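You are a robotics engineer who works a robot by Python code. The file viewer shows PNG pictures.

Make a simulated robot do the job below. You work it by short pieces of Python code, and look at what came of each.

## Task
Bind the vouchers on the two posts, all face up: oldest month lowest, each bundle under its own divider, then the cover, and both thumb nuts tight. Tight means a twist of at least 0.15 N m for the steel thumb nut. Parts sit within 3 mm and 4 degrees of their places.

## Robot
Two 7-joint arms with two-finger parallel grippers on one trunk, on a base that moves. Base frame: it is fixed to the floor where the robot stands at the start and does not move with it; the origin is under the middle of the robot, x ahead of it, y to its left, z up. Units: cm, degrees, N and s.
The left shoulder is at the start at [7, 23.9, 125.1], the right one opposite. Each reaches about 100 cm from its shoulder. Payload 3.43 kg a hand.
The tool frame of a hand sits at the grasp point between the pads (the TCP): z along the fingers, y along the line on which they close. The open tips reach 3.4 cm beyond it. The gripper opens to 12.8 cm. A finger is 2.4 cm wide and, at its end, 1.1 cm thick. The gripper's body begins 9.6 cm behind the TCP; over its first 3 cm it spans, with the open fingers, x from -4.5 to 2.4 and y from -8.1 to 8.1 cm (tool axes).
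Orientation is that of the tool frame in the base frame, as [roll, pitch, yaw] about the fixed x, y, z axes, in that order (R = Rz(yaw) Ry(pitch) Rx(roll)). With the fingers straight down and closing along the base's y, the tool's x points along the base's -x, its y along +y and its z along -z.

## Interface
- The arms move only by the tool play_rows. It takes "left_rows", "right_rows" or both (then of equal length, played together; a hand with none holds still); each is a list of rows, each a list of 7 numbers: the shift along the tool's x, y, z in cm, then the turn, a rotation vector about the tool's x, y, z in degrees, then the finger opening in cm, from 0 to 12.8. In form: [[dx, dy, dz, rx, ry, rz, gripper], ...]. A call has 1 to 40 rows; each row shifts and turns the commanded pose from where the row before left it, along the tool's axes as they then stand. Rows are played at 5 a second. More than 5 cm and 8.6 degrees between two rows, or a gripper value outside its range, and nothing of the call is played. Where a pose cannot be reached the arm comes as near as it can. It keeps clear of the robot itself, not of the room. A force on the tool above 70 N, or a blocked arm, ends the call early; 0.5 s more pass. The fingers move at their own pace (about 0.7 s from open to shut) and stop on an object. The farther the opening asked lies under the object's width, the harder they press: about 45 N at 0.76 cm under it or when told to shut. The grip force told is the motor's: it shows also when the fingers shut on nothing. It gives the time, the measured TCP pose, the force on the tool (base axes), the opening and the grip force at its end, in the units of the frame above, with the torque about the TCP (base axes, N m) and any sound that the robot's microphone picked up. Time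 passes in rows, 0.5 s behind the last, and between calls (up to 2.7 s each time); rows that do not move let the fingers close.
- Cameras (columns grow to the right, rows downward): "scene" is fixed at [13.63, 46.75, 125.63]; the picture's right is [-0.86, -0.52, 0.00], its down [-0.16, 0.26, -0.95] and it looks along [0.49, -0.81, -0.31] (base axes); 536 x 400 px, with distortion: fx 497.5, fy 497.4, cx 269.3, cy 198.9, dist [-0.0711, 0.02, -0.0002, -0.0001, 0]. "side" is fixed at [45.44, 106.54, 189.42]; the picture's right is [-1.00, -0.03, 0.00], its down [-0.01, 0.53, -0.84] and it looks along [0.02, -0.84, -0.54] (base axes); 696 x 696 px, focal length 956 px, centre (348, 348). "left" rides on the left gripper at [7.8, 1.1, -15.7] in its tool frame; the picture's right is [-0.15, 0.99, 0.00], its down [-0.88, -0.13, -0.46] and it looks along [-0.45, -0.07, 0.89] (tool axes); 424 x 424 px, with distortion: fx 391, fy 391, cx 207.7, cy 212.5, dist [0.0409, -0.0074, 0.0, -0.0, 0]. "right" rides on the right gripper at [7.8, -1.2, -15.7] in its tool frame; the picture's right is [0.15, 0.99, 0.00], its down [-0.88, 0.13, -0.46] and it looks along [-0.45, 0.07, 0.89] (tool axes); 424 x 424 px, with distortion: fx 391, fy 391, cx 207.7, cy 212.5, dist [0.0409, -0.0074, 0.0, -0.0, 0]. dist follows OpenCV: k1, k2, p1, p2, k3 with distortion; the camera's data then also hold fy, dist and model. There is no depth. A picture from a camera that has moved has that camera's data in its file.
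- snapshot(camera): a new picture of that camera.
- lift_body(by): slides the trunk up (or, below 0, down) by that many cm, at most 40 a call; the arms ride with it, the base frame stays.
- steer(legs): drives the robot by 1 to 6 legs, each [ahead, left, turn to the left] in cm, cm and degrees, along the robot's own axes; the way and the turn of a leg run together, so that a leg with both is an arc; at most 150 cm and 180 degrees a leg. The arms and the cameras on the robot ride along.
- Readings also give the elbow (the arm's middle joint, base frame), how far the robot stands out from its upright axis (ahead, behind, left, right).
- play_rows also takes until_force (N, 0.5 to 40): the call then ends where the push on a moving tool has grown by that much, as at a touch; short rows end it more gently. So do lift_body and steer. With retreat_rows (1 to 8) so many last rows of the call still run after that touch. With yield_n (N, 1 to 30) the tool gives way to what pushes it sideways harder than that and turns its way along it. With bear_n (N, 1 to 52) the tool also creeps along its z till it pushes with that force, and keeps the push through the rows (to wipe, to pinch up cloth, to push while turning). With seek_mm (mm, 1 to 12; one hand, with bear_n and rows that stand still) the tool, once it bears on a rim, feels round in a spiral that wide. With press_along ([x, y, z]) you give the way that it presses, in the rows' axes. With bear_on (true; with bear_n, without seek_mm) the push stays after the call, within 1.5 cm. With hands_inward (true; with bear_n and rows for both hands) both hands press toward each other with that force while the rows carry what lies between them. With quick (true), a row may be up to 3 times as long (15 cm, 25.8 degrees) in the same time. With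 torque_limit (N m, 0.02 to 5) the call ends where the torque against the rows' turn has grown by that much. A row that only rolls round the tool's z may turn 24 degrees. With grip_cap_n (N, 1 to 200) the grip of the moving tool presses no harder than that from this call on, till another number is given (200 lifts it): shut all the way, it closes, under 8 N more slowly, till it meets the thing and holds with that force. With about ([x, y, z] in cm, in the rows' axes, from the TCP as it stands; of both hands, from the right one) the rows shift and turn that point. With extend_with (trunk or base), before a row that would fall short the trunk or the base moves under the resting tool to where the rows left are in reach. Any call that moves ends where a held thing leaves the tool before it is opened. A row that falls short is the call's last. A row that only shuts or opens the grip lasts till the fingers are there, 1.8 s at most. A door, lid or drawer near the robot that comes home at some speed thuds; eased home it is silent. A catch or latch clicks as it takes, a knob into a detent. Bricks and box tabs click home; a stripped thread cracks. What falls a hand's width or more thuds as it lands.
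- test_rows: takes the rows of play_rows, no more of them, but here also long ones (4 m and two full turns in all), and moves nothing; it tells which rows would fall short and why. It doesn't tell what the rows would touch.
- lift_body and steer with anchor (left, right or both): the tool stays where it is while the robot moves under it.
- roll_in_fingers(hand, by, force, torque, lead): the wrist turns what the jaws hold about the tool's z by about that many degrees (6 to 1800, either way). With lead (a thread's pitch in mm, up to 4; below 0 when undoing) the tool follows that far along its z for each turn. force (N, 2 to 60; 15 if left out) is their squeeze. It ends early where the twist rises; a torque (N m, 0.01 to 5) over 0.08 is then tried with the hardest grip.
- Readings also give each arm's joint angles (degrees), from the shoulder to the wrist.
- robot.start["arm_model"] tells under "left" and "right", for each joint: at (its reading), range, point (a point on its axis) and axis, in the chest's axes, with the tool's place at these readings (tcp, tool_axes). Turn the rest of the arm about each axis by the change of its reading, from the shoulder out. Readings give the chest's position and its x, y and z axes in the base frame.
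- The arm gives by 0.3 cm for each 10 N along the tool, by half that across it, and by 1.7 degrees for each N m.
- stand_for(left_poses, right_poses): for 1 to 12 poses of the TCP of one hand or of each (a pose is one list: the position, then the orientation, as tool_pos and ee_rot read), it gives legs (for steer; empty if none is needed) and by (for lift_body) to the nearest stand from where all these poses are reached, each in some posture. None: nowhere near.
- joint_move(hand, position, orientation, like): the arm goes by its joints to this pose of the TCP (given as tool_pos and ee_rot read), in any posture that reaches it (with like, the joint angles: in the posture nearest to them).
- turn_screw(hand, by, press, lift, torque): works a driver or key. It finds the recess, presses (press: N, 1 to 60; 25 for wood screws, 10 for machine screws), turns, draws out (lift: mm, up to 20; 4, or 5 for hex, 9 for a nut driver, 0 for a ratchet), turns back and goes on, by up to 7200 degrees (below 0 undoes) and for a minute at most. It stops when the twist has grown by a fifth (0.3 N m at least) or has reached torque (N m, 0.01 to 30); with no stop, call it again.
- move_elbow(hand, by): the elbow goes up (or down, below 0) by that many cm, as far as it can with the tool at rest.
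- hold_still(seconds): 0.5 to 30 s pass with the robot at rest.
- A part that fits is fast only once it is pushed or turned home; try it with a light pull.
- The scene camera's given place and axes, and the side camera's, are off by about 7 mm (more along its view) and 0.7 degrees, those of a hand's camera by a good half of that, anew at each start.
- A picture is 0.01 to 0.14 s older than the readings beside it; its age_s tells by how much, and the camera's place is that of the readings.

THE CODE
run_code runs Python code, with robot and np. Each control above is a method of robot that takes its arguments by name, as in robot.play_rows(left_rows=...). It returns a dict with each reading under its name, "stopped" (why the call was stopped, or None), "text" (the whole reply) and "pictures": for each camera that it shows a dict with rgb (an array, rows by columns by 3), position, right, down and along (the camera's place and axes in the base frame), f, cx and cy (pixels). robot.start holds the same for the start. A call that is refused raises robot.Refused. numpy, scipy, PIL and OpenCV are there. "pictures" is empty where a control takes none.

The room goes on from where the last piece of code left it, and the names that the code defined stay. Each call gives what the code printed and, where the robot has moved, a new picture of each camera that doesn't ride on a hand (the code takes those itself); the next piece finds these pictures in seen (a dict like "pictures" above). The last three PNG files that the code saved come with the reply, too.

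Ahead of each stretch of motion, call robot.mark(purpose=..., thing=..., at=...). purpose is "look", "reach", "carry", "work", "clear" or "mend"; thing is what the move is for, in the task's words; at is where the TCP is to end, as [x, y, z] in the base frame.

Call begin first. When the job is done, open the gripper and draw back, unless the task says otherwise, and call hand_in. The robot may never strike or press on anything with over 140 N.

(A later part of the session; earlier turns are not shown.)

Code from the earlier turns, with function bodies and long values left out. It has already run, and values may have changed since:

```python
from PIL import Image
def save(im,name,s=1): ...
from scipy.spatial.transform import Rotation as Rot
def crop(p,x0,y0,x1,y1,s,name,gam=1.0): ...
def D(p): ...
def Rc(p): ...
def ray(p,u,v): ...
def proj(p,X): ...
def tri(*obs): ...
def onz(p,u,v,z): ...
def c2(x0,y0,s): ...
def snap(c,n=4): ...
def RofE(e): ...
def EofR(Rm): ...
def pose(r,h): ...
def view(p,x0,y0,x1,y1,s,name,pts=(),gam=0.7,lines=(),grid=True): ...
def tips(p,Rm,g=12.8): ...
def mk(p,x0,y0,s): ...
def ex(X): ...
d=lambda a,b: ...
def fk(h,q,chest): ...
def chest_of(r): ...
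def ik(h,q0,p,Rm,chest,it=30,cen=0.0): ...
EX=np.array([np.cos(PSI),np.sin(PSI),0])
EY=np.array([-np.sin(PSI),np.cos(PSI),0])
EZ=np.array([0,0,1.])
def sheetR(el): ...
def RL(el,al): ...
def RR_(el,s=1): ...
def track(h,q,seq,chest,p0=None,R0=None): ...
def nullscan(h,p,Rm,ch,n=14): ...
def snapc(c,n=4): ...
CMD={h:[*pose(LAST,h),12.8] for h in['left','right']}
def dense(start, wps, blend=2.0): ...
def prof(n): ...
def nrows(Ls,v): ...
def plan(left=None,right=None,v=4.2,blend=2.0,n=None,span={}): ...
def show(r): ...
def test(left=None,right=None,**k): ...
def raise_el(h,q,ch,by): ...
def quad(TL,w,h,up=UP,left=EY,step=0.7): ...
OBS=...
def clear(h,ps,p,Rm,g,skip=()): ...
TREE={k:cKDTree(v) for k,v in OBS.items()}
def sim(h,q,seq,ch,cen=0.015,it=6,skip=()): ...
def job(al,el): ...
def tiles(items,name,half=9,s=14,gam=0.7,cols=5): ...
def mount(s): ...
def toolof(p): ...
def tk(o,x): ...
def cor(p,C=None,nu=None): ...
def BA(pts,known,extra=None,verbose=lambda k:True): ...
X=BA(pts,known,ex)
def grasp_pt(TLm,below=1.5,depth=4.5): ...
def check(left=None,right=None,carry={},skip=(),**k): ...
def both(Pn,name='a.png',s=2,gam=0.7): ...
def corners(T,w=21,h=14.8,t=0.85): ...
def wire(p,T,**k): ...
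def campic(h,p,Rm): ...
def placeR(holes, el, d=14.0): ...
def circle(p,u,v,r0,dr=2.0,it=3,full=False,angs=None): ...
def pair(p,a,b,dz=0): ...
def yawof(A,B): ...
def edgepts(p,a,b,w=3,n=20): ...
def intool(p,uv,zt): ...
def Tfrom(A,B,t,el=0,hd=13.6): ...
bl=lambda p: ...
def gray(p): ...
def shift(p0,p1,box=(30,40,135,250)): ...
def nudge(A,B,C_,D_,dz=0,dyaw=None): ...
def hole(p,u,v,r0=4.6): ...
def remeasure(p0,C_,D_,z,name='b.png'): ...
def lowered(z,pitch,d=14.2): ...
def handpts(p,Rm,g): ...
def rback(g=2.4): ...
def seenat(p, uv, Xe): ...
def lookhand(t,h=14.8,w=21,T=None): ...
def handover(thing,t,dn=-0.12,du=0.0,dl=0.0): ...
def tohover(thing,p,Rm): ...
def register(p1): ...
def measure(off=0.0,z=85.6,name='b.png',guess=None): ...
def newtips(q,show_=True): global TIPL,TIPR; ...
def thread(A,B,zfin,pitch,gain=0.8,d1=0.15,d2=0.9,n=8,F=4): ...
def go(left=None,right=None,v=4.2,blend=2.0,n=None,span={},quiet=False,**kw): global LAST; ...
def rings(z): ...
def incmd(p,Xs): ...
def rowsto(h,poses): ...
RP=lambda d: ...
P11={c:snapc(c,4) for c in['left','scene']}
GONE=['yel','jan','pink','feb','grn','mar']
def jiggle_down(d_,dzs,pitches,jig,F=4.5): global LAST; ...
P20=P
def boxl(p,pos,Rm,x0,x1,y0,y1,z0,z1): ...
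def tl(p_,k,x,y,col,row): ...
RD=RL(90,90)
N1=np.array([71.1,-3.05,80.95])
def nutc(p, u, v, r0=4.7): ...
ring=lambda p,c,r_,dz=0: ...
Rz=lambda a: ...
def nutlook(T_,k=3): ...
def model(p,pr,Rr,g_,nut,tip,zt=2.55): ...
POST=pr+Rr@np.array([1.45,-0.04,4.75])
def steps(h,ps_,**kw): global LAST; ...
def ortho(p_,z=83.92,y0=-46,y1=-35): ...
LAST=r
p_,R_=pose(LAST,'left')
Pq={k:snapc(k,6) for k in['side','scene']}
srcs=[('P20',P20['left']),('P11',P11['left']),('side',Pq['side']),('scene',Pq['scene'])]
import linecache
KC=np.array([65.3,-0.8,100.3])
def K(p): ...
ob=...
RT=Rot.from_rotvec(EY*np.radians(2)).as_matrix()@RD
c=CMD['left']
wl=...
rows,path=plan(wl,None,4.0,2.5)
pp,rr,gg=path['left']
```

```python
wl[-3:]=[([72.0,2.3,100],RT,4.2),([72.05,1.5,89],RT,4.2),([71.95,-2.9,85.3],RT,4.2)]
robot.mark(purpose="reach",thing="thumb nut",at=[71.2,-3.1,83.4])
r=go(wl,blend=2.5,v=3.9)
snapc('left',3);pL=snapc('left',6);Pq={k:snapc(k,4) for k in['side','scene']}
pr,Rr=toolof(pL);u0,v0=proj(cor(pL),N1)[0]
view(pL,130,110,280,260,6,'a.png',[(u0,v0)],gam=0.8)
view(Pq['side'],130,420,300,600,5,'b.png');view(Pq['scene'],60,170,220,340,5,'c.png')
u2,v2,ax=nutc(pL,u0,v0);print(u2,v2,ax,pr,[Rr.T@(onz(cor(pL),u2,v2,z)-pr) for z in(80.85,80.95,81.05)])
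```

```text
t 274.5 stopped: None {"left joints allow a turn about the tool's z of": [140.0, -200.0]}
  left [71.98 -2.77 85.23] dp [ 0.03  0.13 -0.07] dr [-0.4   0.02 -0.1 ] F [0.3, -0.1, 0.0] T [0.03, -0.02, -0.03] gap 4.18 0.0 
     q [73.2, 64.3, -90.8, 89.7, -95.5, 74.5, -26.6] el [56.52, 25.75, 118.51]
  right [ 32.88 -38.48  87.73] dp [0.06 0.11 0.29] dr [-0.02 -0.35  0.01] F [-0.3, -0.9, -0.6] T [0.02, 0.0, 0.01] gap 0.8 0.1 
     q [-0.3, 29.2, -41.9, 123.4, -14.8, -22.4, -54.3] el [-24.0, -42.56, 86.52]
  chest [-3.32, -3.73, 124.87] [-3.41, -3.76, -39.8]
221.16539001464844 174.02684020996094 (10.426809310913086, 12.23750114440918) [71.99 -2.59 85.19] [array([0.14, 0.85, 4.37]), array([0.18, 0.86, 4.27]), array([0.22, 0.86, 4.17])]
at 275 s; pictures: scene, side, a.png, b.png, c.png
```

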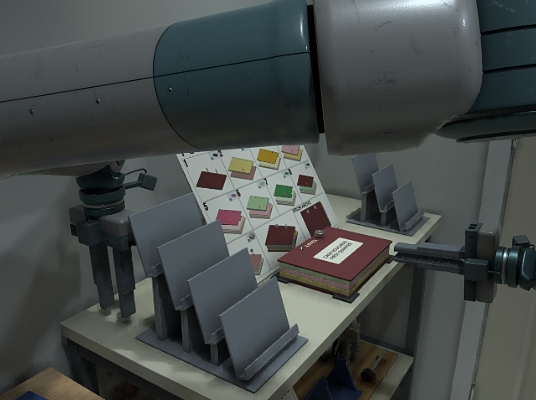

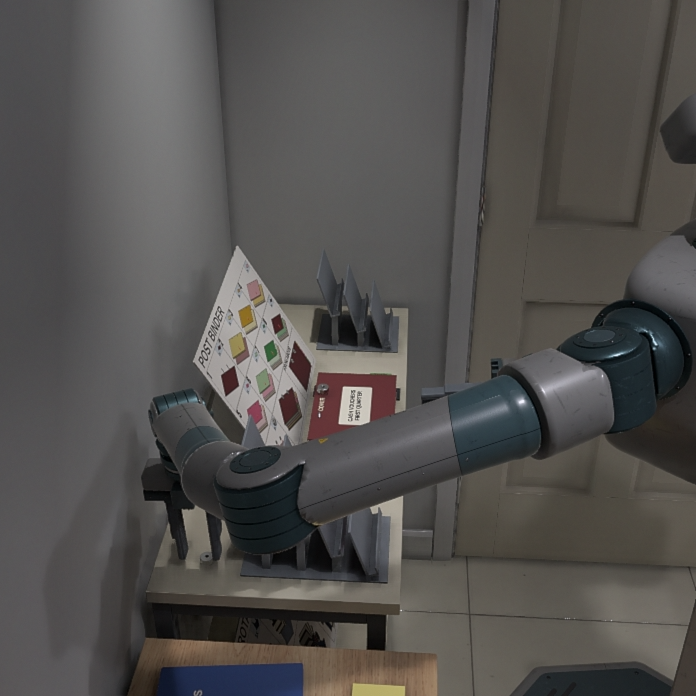

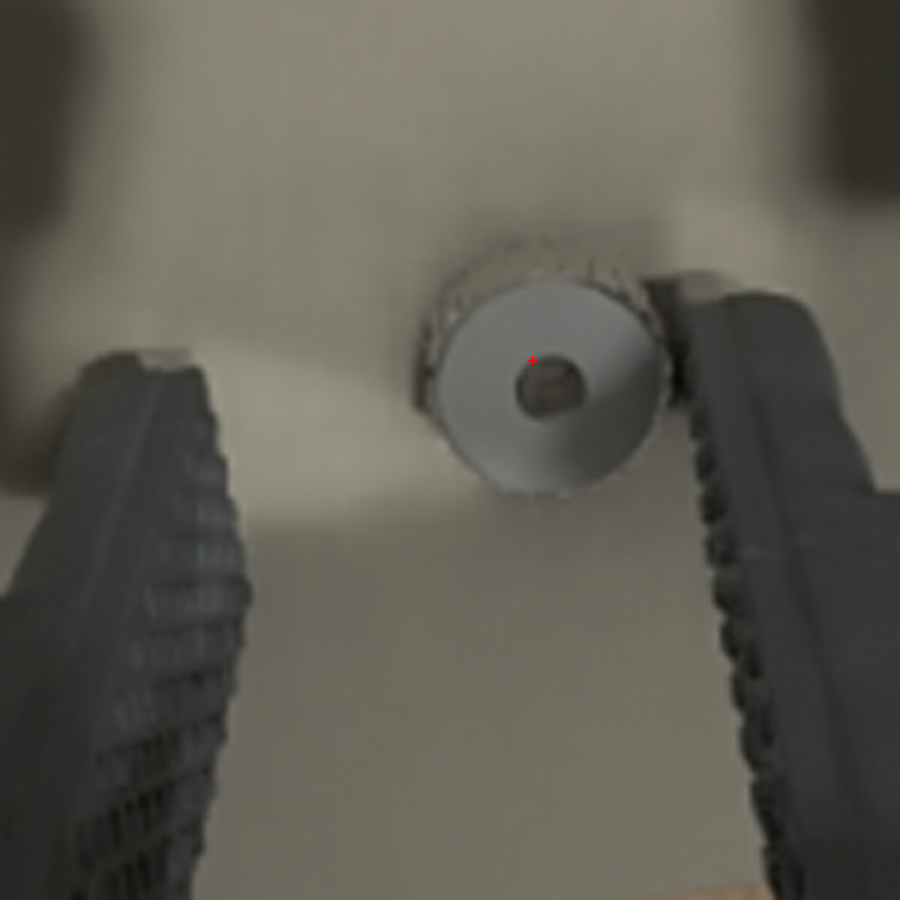

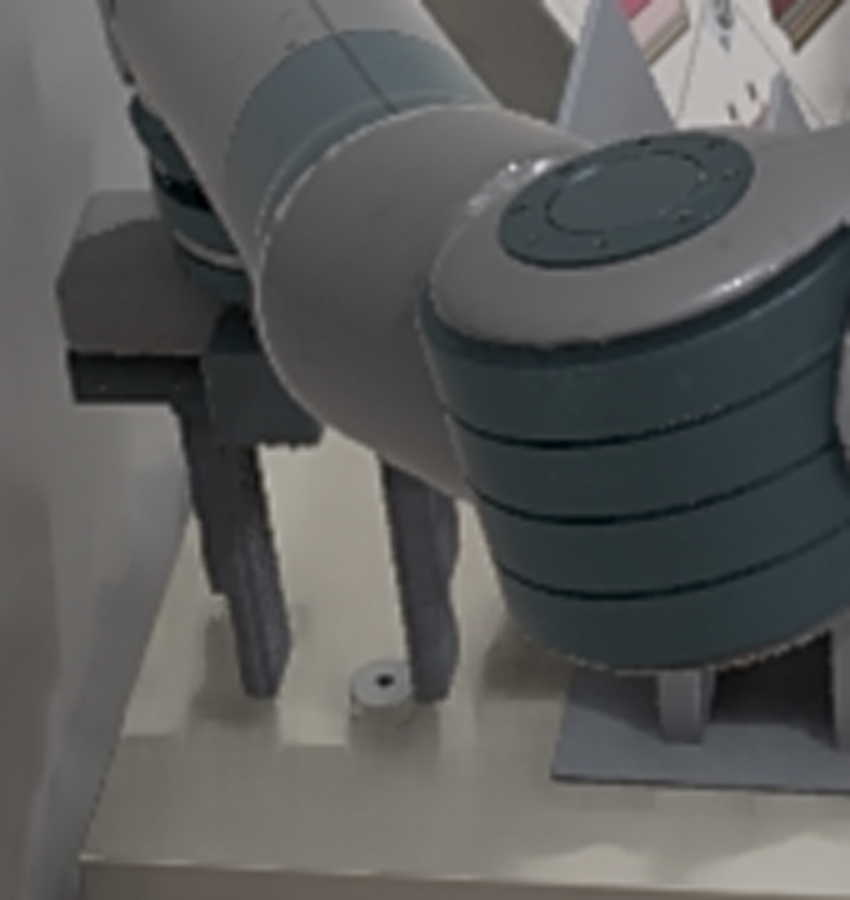

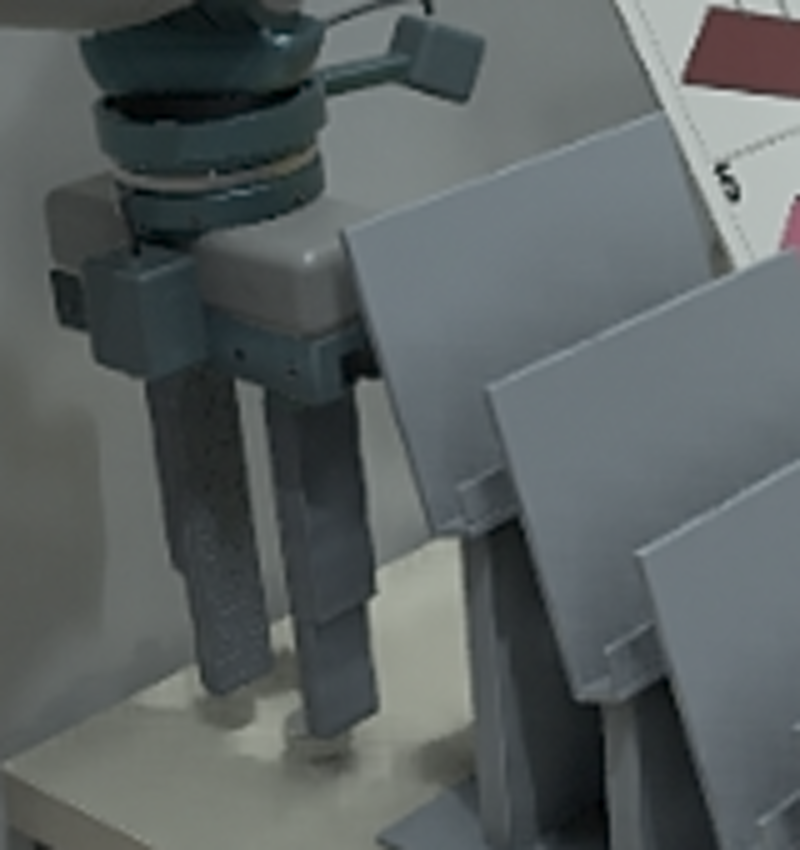

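```python
c=CMD['left'];Nn=onz(cor(pL),u2,v2,80.97);print(Nn)
tgt=c[0]+(Nn+EX*0.4+EZ*2.47-pr)
r=steps('left',[(c[0]+(tgt-c[0])*a,Rot.from_rotvec(EY*np.radians(b)).as_matrix()@RD,4.2) for a,b in((0.2,1.8),(0.5,1.2),(0.8,0.6),(1,0.2))],until_force=5)
assert not r['stopped']
snapc('left',3);pG=snapc('left',4);pr,Rr=toolof(pG);u0,v0=proj(cor(pG),Nn)[0];u3,v3,ax=nutc(pG,u0,v0);nt=Rr.T@(onz(cor(pG),u3,v3,80.97)-pr);print(u3,v3,ax,nt)
a=view(pG,130,110,280,260,6,'a.png',[(u3,v3)],gam=0.8)
assert abs(nt[0])<0.3 and abs(nt[1])<0.7 and min(ax)>9
c=CMD['left'];d_=RD@[nt[0],0,0] if abs(nt[0])>0.06 else np.zeros(3)
r=steps('left',[(c[0]+d_,c[1],3.3),(c[0]+d_,c[1],1.4)])
snapc('left',3);pG=snapc('left',6);pr,Rr=toolof(pG)
view(pG,130,110,280,260,6,'b.png',proj(cor(pG),pr+Rr@[0,0,2.45]),gam=0.8);
```

```text
[70.98 -2.76 80.97]
t 275.9 stopped: None {"left joints allow a turn about the tool's z of": [140.0, -190.0]}
  left [71.25 -3.01 83.6 ] dp [-0.09  0.07  0.05] dr [-0.3   0.01 -0.2 ] F [-1.3, -0.5, -0.5] T [-0.01, -0.03, -0.01] gap 4.18 0.1 
     q [71.6, 64.1, -91.4, 91.7, -98.7, 72.0, -23.6] el [56.63, 25.7, 118.03]
  right [ 32.88 -38.48  87.74] dp [0.06 0.11 0.3 ] dr [-0.02 -0.35  0.01] F [0.6, 0.7, 0.3] T [-0.01, -0.03, 0.02] gap 0.8 0.1 
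     q [-0.3, 29.2, -41.9, 123.4, -14.8, -22.5, -54.3] el [-24.0, -42.56, 86.52]
  chest [-3.33, -3.73, 124.87] [-3.41, -3.76, -39.8]
212.1263427734375 194.53929138183594 (10.569225311279297, 13.24315071105957) [-0.19  0.29  2.53]
t 276.7 stopped: None {"left joints allow a turn about the tool's z of": [140.0, -190.0]}
  left [71.31 -2.99 83.44] dp [-0.04 -0.1  -0.11] dr [-0.3   0.11 -0.2 ] F [0.5, -0.1, -0.2] T [-0.02, 0.02, 0.01] gap 2.07 39.7 
     q [71.5, 64.3, -91.4, 91.6, -98.6, 72.0, -23.9] el [56.45, 25.83, 117.93]
  right [ 32.89 -38.49  87.74] dp [0.07 0.1  0.3 ] dr [-0.02 -0.35  0.01] F [0.4, -0.1, -1.6] T [0.0, -0.02, -0.01] gap 0.8 0.1 
     q [-0.3, 29.2, -41.9, 123.4, -14.8, -22.4, -54.3] el [-24.0, -42.56, 86.52]
  chest [-3.32, -3.73, 124.87] [-3.41, -3.76, -39.8]
at 277 s; pictures: scene, side, a.png, b.png
```

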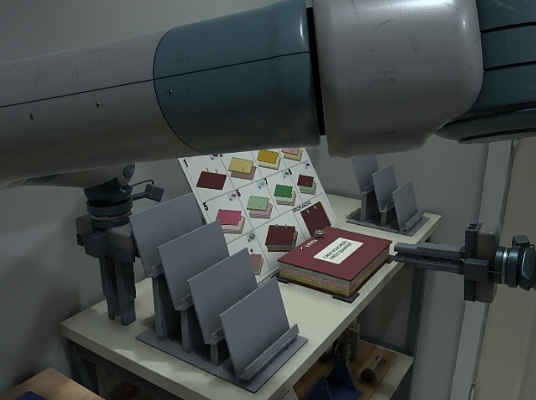

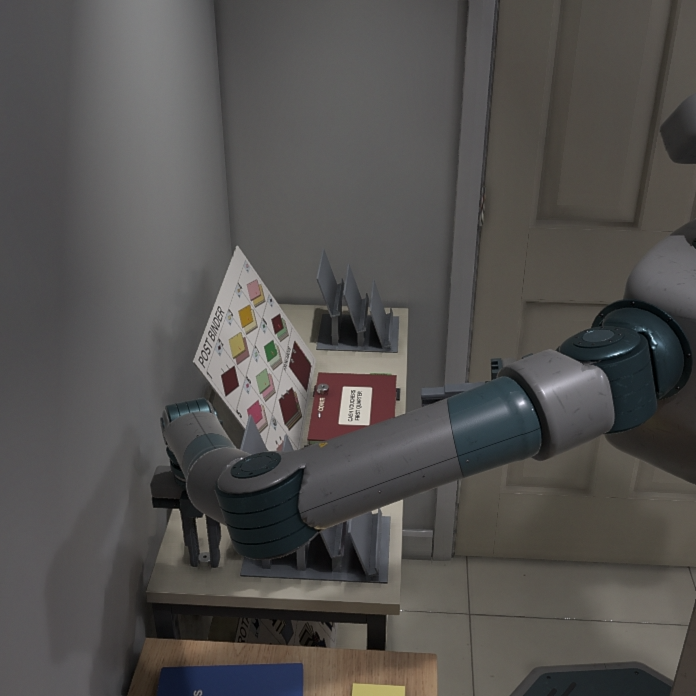

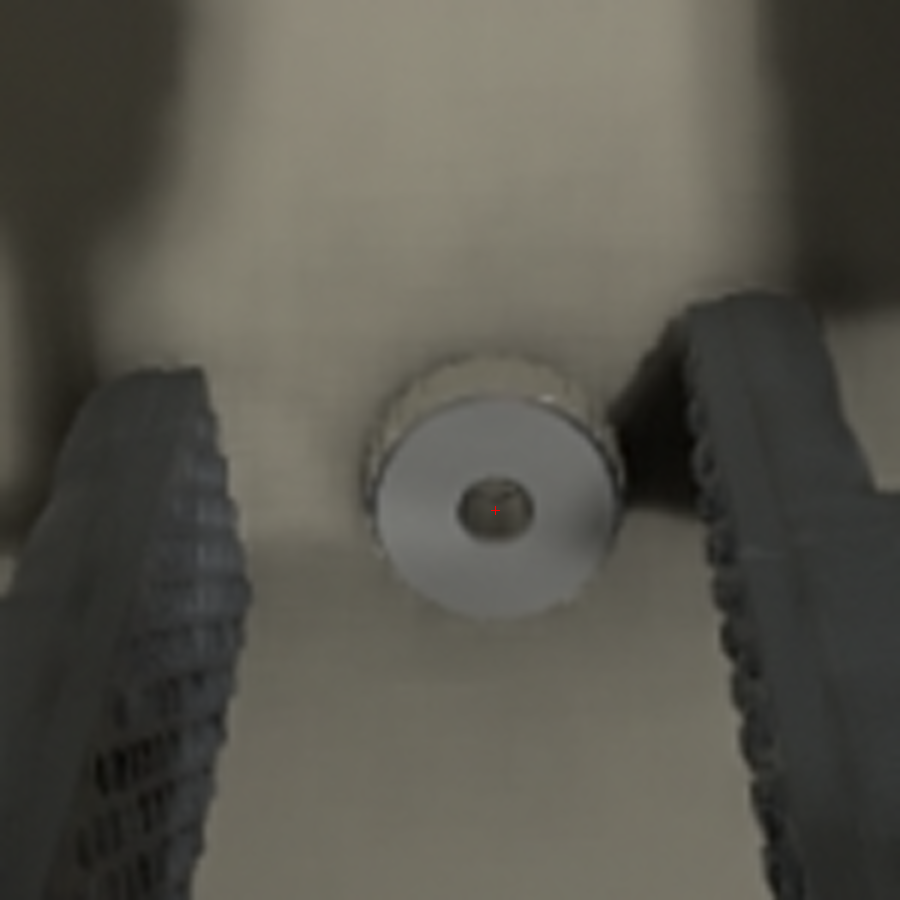

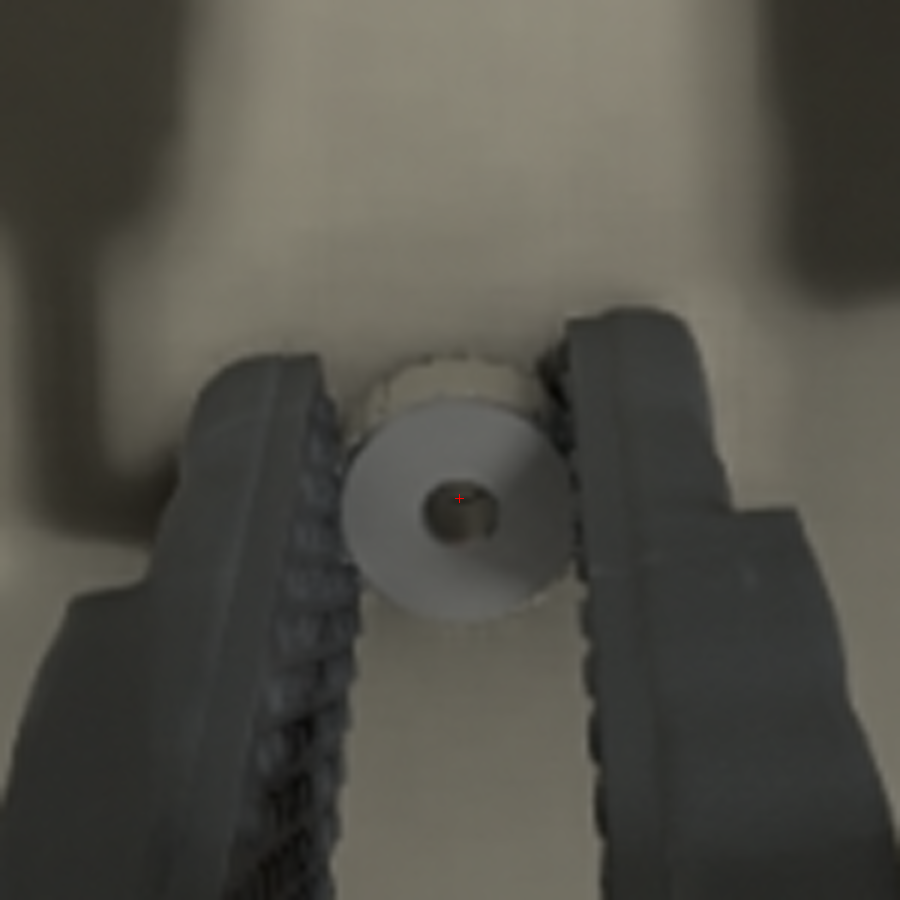

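```python
c=CMD['left'];POSTR=POST.copy();POST=np.array([55.12,-36.5,84.98]);H=POST+EY*1.35+[0.08,0,0];H[2]=89.4
wl=[(c[0]+[0.6,0.8,2.0],Rot.from_rotvec(EY*np.radians(1.5)).as_matrix()@RD,1.4),([72.15,2.0,89],RT,1.4),([72.1,2.5,100],RT,1.4),([69.5,1.5,107.5],RT,1.4),([59,-15,107.6],RD,1.4),([55.5,-30,99],RD,1.4),(H,RD,1.4)]
check(wl,skip=GONE,blend=2.5,v=3.9)
rows,path=plan(wl,None,3.9,2.5);pp,rr,gg=path['left'];print(pp[:6].round(1))
cl=np.round([TREE['rack3'].query(handpts(*x))[0].min() for x in zip(pp,rr,gg)],1);print(cl);assert cl.min()>=cl[0]-0.11
robot.mark(purpose="carry",thing="thumb nut",at=[55.1,-36.5,87.9])
r=go(wl,blend=2.5,v=3.9)
P=nutlook(POST);P30=P
pr,Rr=toolof(P['left'])
view(P['left'],185,140,225,175,22,'c.png',gam=0.55);
```

```text
left 22 rows q [ 80.  27. -92.  86. -99.  83.   7.] err 0.000 j6 72 99 elbow [ 58.  -2. 118.] [((1.0, 0), 'rack3/body'), ((2.1, 22), 'stack/finger'), ((2.5, 4), 'wall/body'), ((2.6, 0), 'rack3/arm'), ((3.0, 4), 'wall/arm')]
every row is in reach
[[71.3 -2.9 83.6]
 [71.5 -2.4 84.3]
 [71.8 -1.2 86. ]
 [72.1  0.9 88.7]
 [72.1  2.1 92.3]
 [72.1  2.3 96.1]]
[ 1.   1.   1.2  1.5  2.1  5.   4.6  4.2  3.4  3.5  3.9  3.5  4.   4.6
  5.7  8.  10.9 13.8 14.7 15.4 16.4 17.  17.2]
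t 281.9 stopped: None {"left joints allow a turn about the tool's z of": [180.0, -180.0]}
  left [ 54.92 -35.35  89.42] dp [-0.33 -0.2   0.02] dr [-0.1 -0.1  0.1] F [-0.3, -0.3, -0.6] T [0.01, -0.01, 0.02] gap 2.07 39.5 
     q [79.0, 27.3, -90.8, 87.4, -99.7, 83.6, 8.2] el [57.85, -1.77, 117.63]
  right [ 32.85 -38.55  87.74] dp [0.03 0.04 0.3 ] dr [ 0.08 -0.45  0.01] F [0.3, -0.2, 0.0] T [0.0, -0.03, 0.0] gap 0.8 0.1 
     q [-0.4, 29.1, -41.8, 123.4, -14.9, -22.3, -54.4] el [-24.19, -42.54, 86.53]
  chest [-3.3, -3.88, 124.97] [-3.41, -3.76, -39.8]
tool [ 54.91 -35.24  89.32] [-0.01  0.05  0.1 ]
right crop 160 103
at 282 s; pictures: scene, side, a.png, b.png, c.png
```

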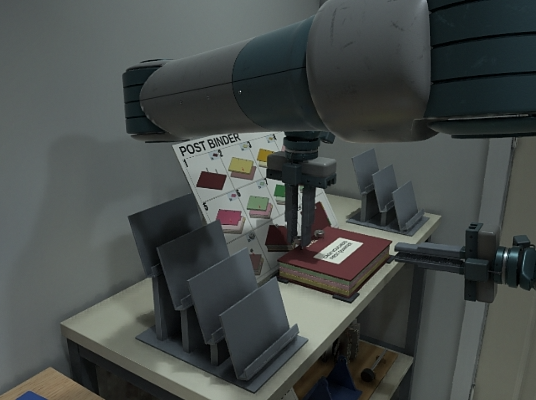

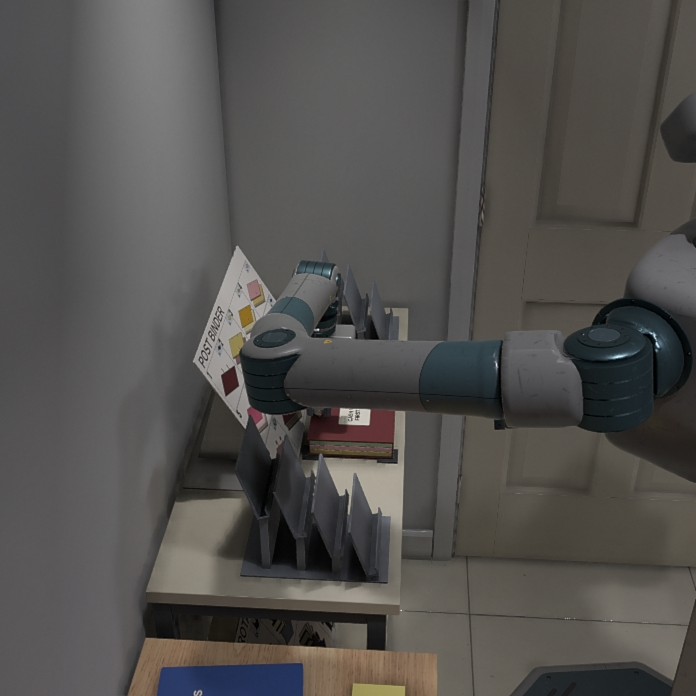

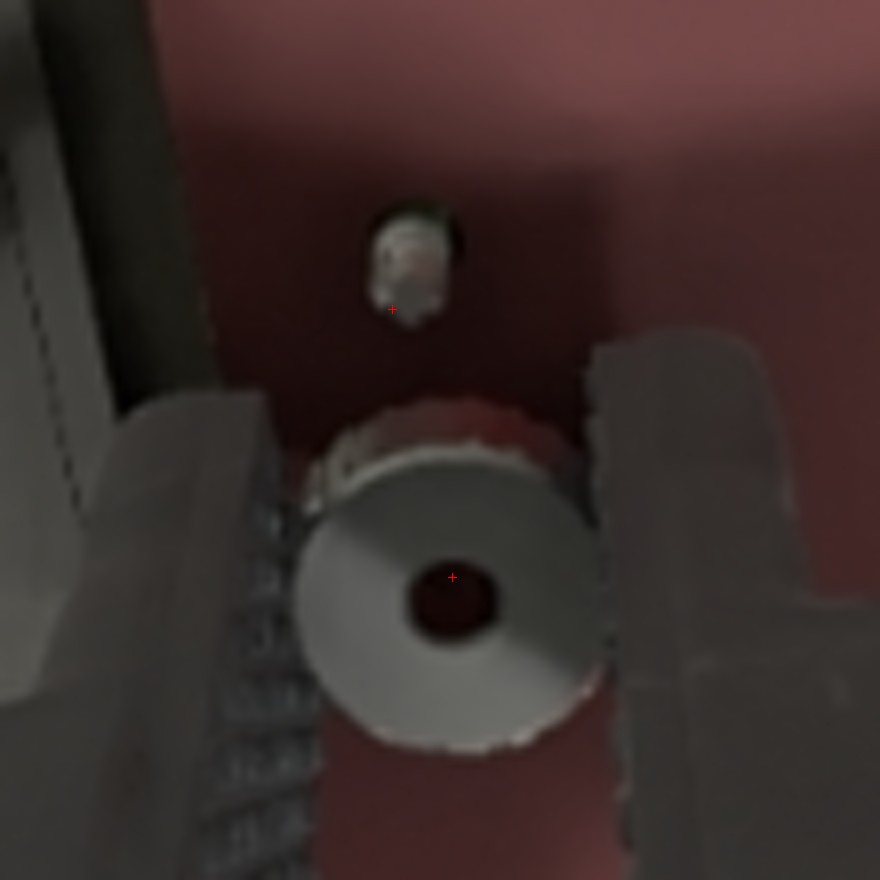

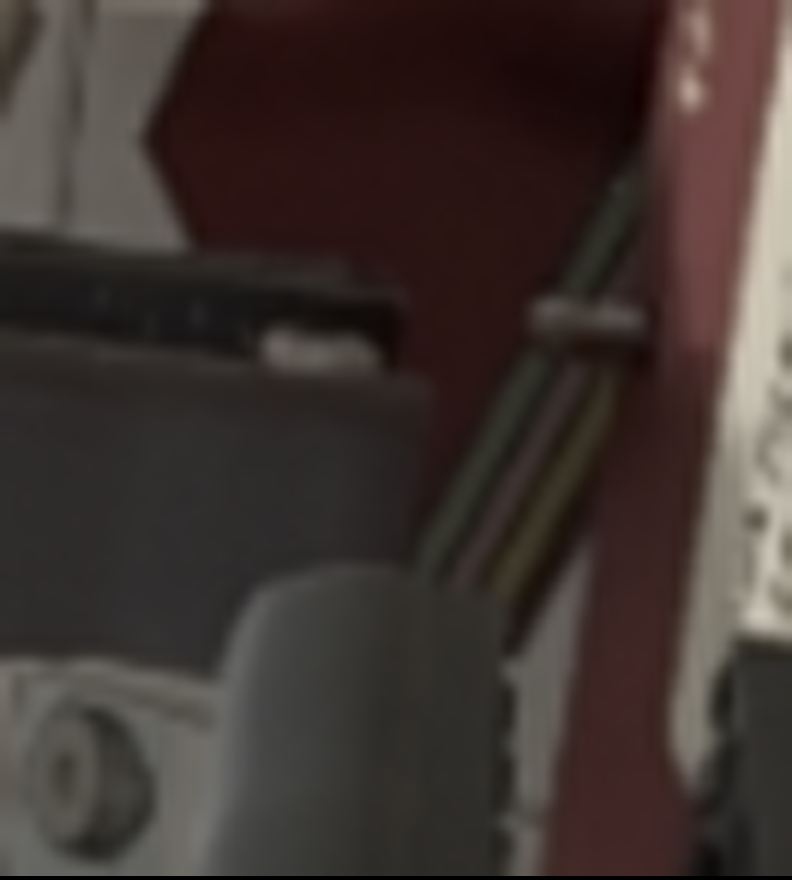

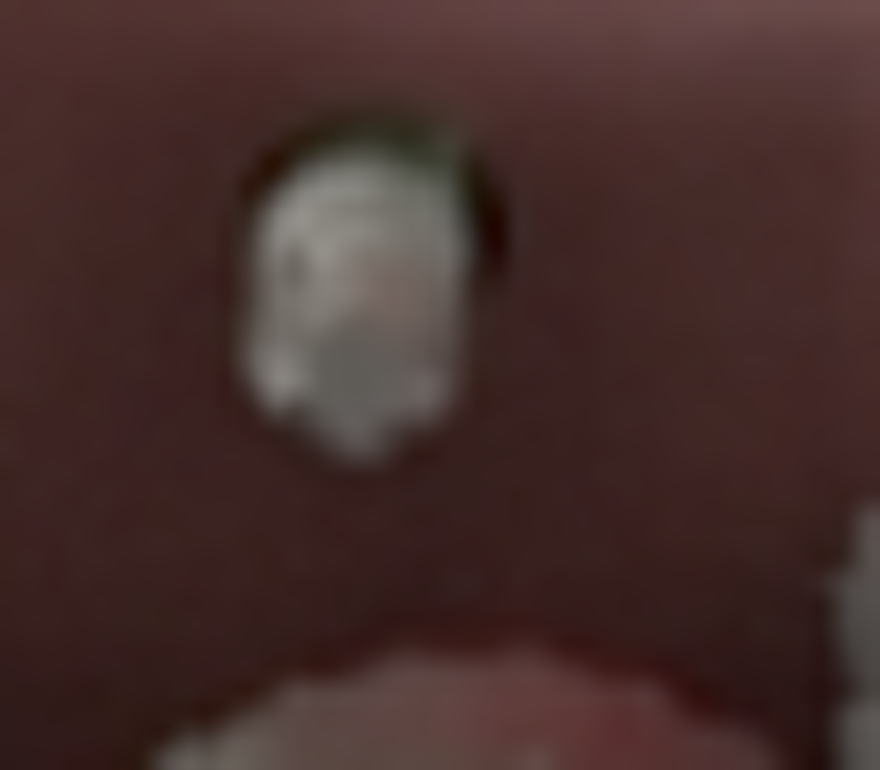

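```python
NT=intool(P['left'],[(206.1,194.75)],2.38)[0];tp=intool(P['left'],[(200.8,156.7)],4.3)[0];POST=pr+Rr@tp;print(NT,tp,POST)
c=CMD['left'];d_=tp-NT
r=go([(c[0]+RD@[d_[0]+0.12,d_[1],0.4],RD,1.4)],n=4)
P=nutlook(POST);P31=P
pr2,Rr2=toolof(P['left']);print('post in tool',Rr2.T@(POST-pr2),'nut',NT)
Image.fromarray(np.hstack([ortho(P30['left'],83.92,-41,-33),ortho(P31['left'],83.92,-41,-33)])).save('c.png')
a=view(P30['right'],150,95,231,176,10,None,gam=0.55,lines=model(P30['right'],pr+[0,-0.3,0.2],Rr,2.06,NT,tp))
b=view(P31['right'],150,95,231,176,10,None,gam=0.55,lines=model(P31['right'],pr2+[0,-0.3,0.2],Rr2,2.06,NT,Rr2.T@(POST-pr2)))
Image.fromarray(np.hstack([a,b])).save('b.png')
```

```text
[-0.09 -0.01  2.38] [ 1.33 -0.12  4.3 ] [ 54.98 -36.58  85.02]
t 283.1 stopped: None {"left joints allow a turn about the tool's z of": [180.0, -170.0]}
  left [ 55.2  -36.71  89.1 ] dp [-0.1  -0.01  0.1 ] dr [-0.1 -0.1  0.1] F [-0.2, 0.3, 0.3] T [0.01, 0.0, 0.01] gap 2.07 39.9 
     q [78.8, 25.4, -90.7, 84.4, -99.7, 83.4, 7.1] el [57.03, -3.0, 117.14]
  right [ 32.85 -38.54  87.75] dp [0.03 0.05 0.31] dr [ 0.08 -0.45  0.01] F [0.5, -0.6, 0.1] T [-0.02, 0.02, 0.0] gap 0.8 0.0 
     q [-0.4, 29.1, -41.8, 123.4, -14.9, -22.3, -54.4] el [-24.19, -42.54, 86.53]
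  chest [-3.3, -3.88, 124.97] [-3.41, -3.76, -39.8]
tool [ 55.2  -36.6   89.03] [-0.03  0.03  0.08]
right crop 160 103
post in tool [-0.01  0.22  4.01] nut [-0.09 -0.01  2.38]
at 283 s; pictures: scene, side, a.png, c.png, b.png
```

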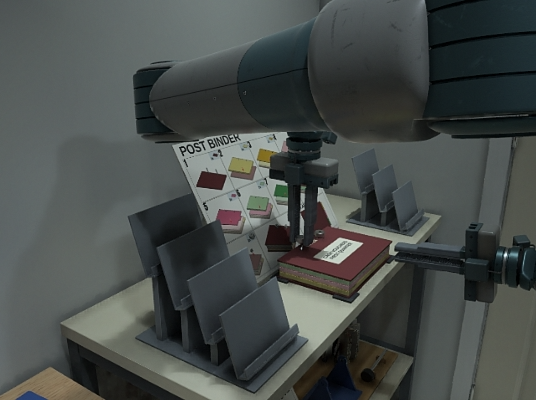

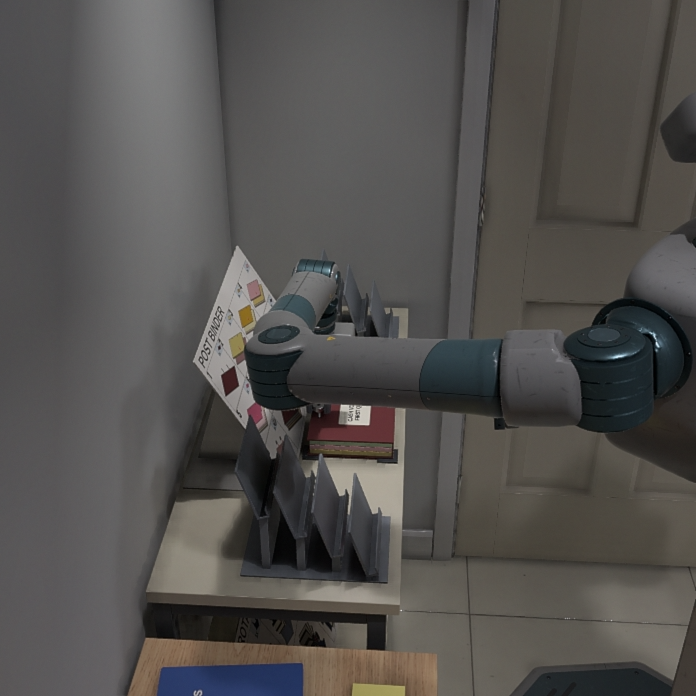

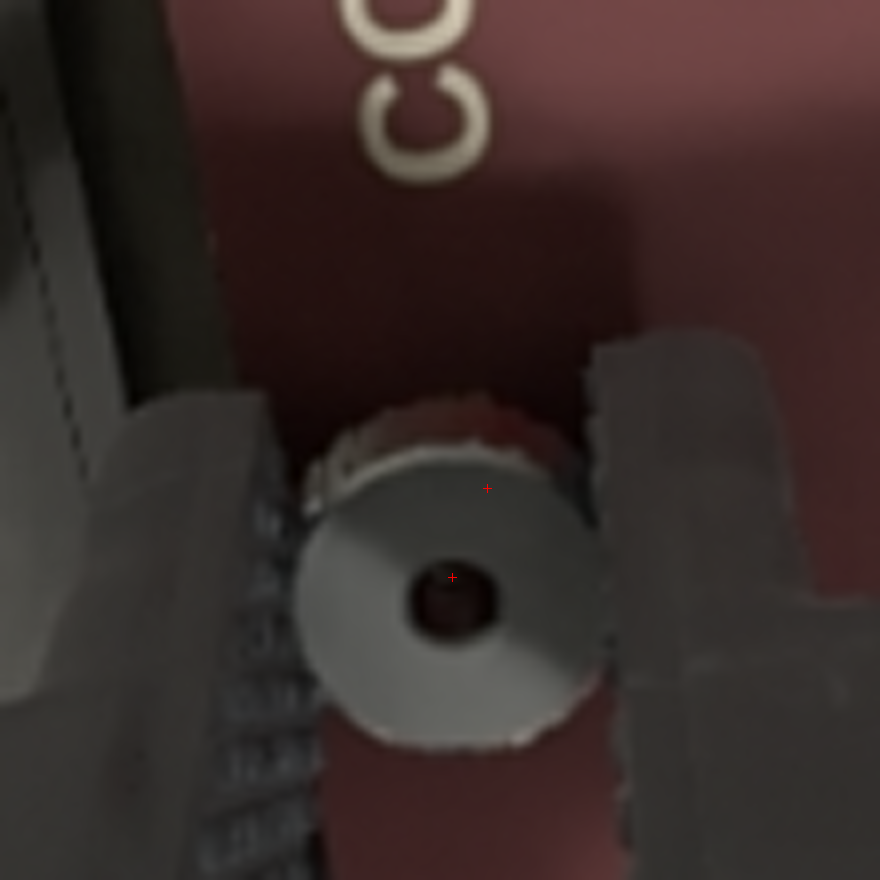

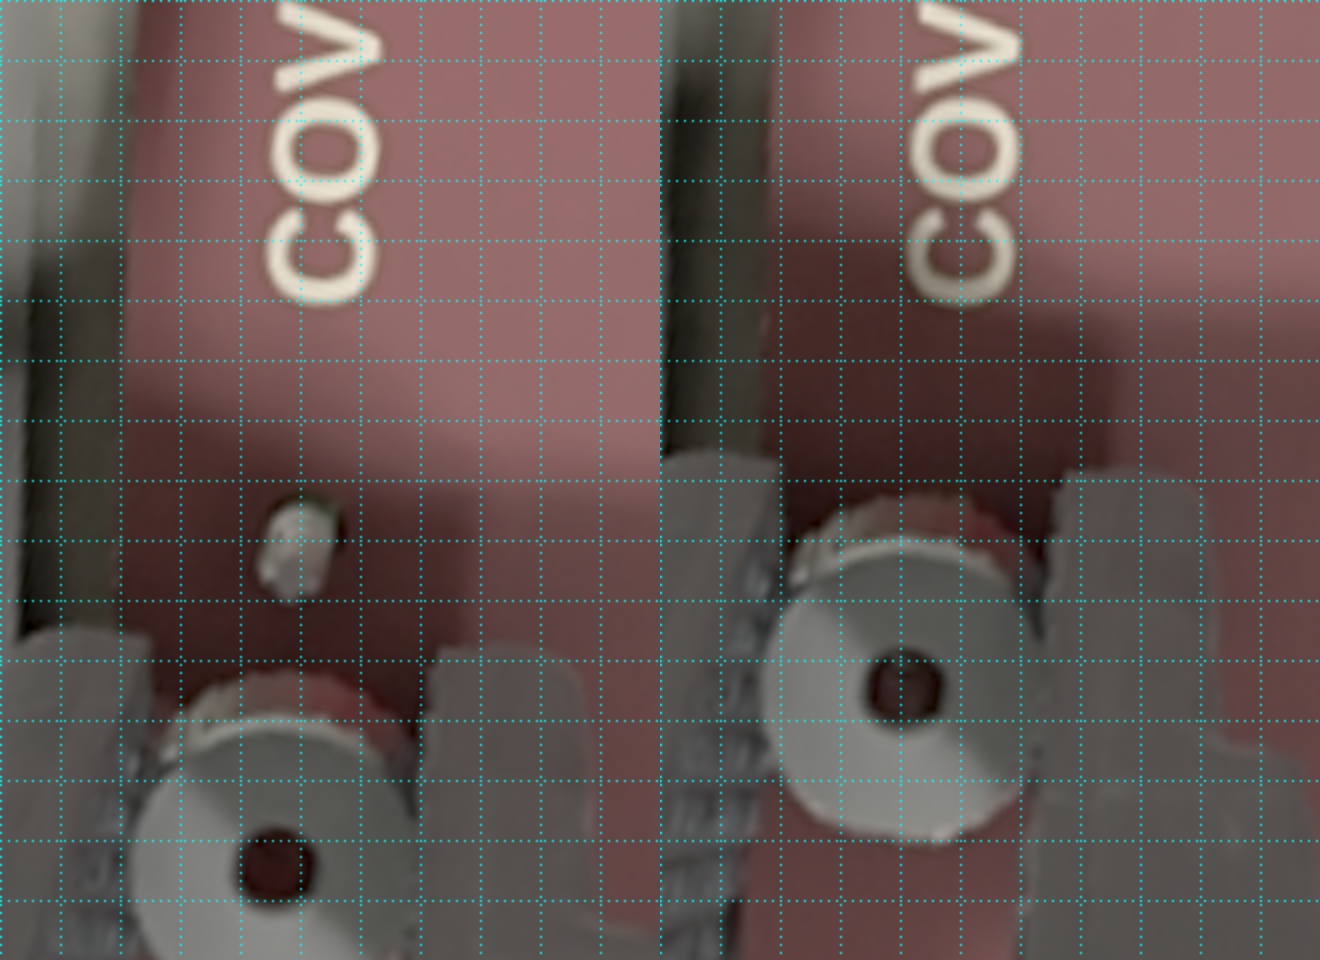

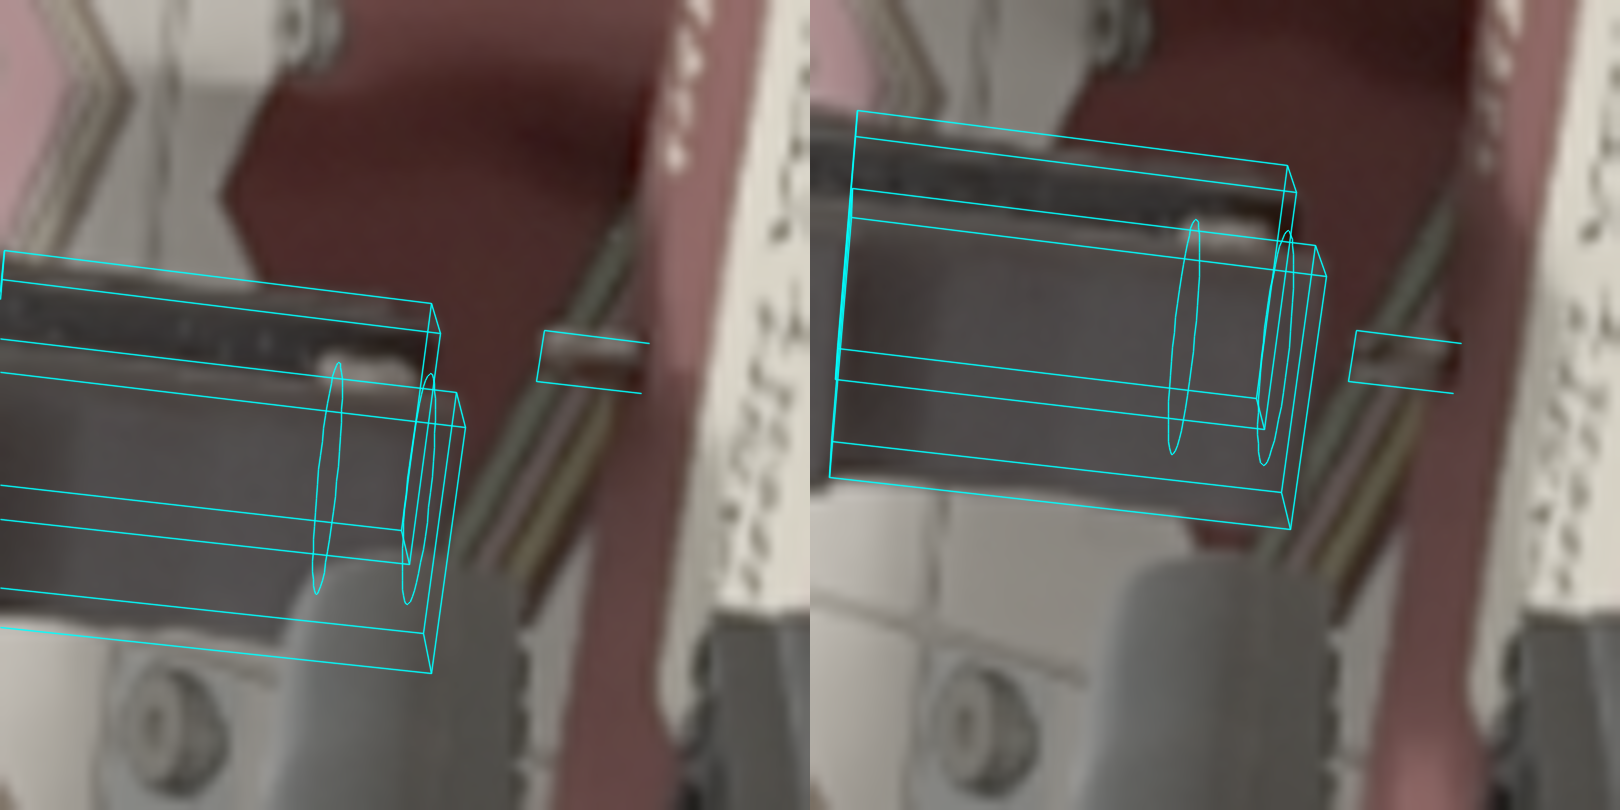

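```python
c=CMD['left']
r=steps('left',[(c[0]+RD@[0.02,0.05,dz],RD,1.4) for dz in(0.12,0.32,0.5,0.66,0.8,0.92,1.03,1.13,1.23,1.33)],until_force=4)
P=nutlook(POST);P32=P
Image.fromarray(np.hstack([ortho(P30['left'],83.92,-41,-33),ortho(P32['left'],83.92,-41,-33)])).save('c.png')
pr3,Rr3=toolof(P['left']);print('post in tool',Rr3.T@(POST-pr3))
```

```text
t 285.8 stopped: stopped in row 10 (left hand): the force on the tool changed by as much as was asked; the commanded pose now lies on the row's line, as far along as the tool got {"left joints allow a turn about the tool's z of": [180.0, -170.0], 'stopped in row 10 (left hand)': "the force on the tool changed by as much as was asked; the commanded pose now lies on the row's line, as far along as the tool got"}
  left [ 55.15 -36.88  88.09] dp [-0.1  -0.16  0.32] dr [-0.1  0.   0.1] F [-0.1, -0.4, 0.0] T [-0.03, 0.04, 0.0] gap 2.03 39.6 
     q [77.9, 25.1, -91.0, 83.7, -100.3, 82.5, 6.9] el [56.82, -3.24, 116.5]
  right [ 32.84 -38.55  87.73] dp [0.02 0.04 0.29] dr [ 0.08 -0.45  0.01] F [-0.4, 0.4, 0.0] T [-0.01, 0.0, 0.02] gap 0.8 0.0 
     q [-0.4, 29.1, -41.8, 123.4, -14.9, -22.3, -54.4] el [-24.19, -42.54, 86.53]
  chest [-3.31, -3.88, 124.96] [-3.41, -3.76, -39.8]
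tool [ 54.98 -36.65  87.74] [-0.06  0.05  0.02]
right crop 160 103
post in tool [-0.08  0.01  2.72]
at 286 s; pictures: scene, side, a.png, b.png, c.png
```

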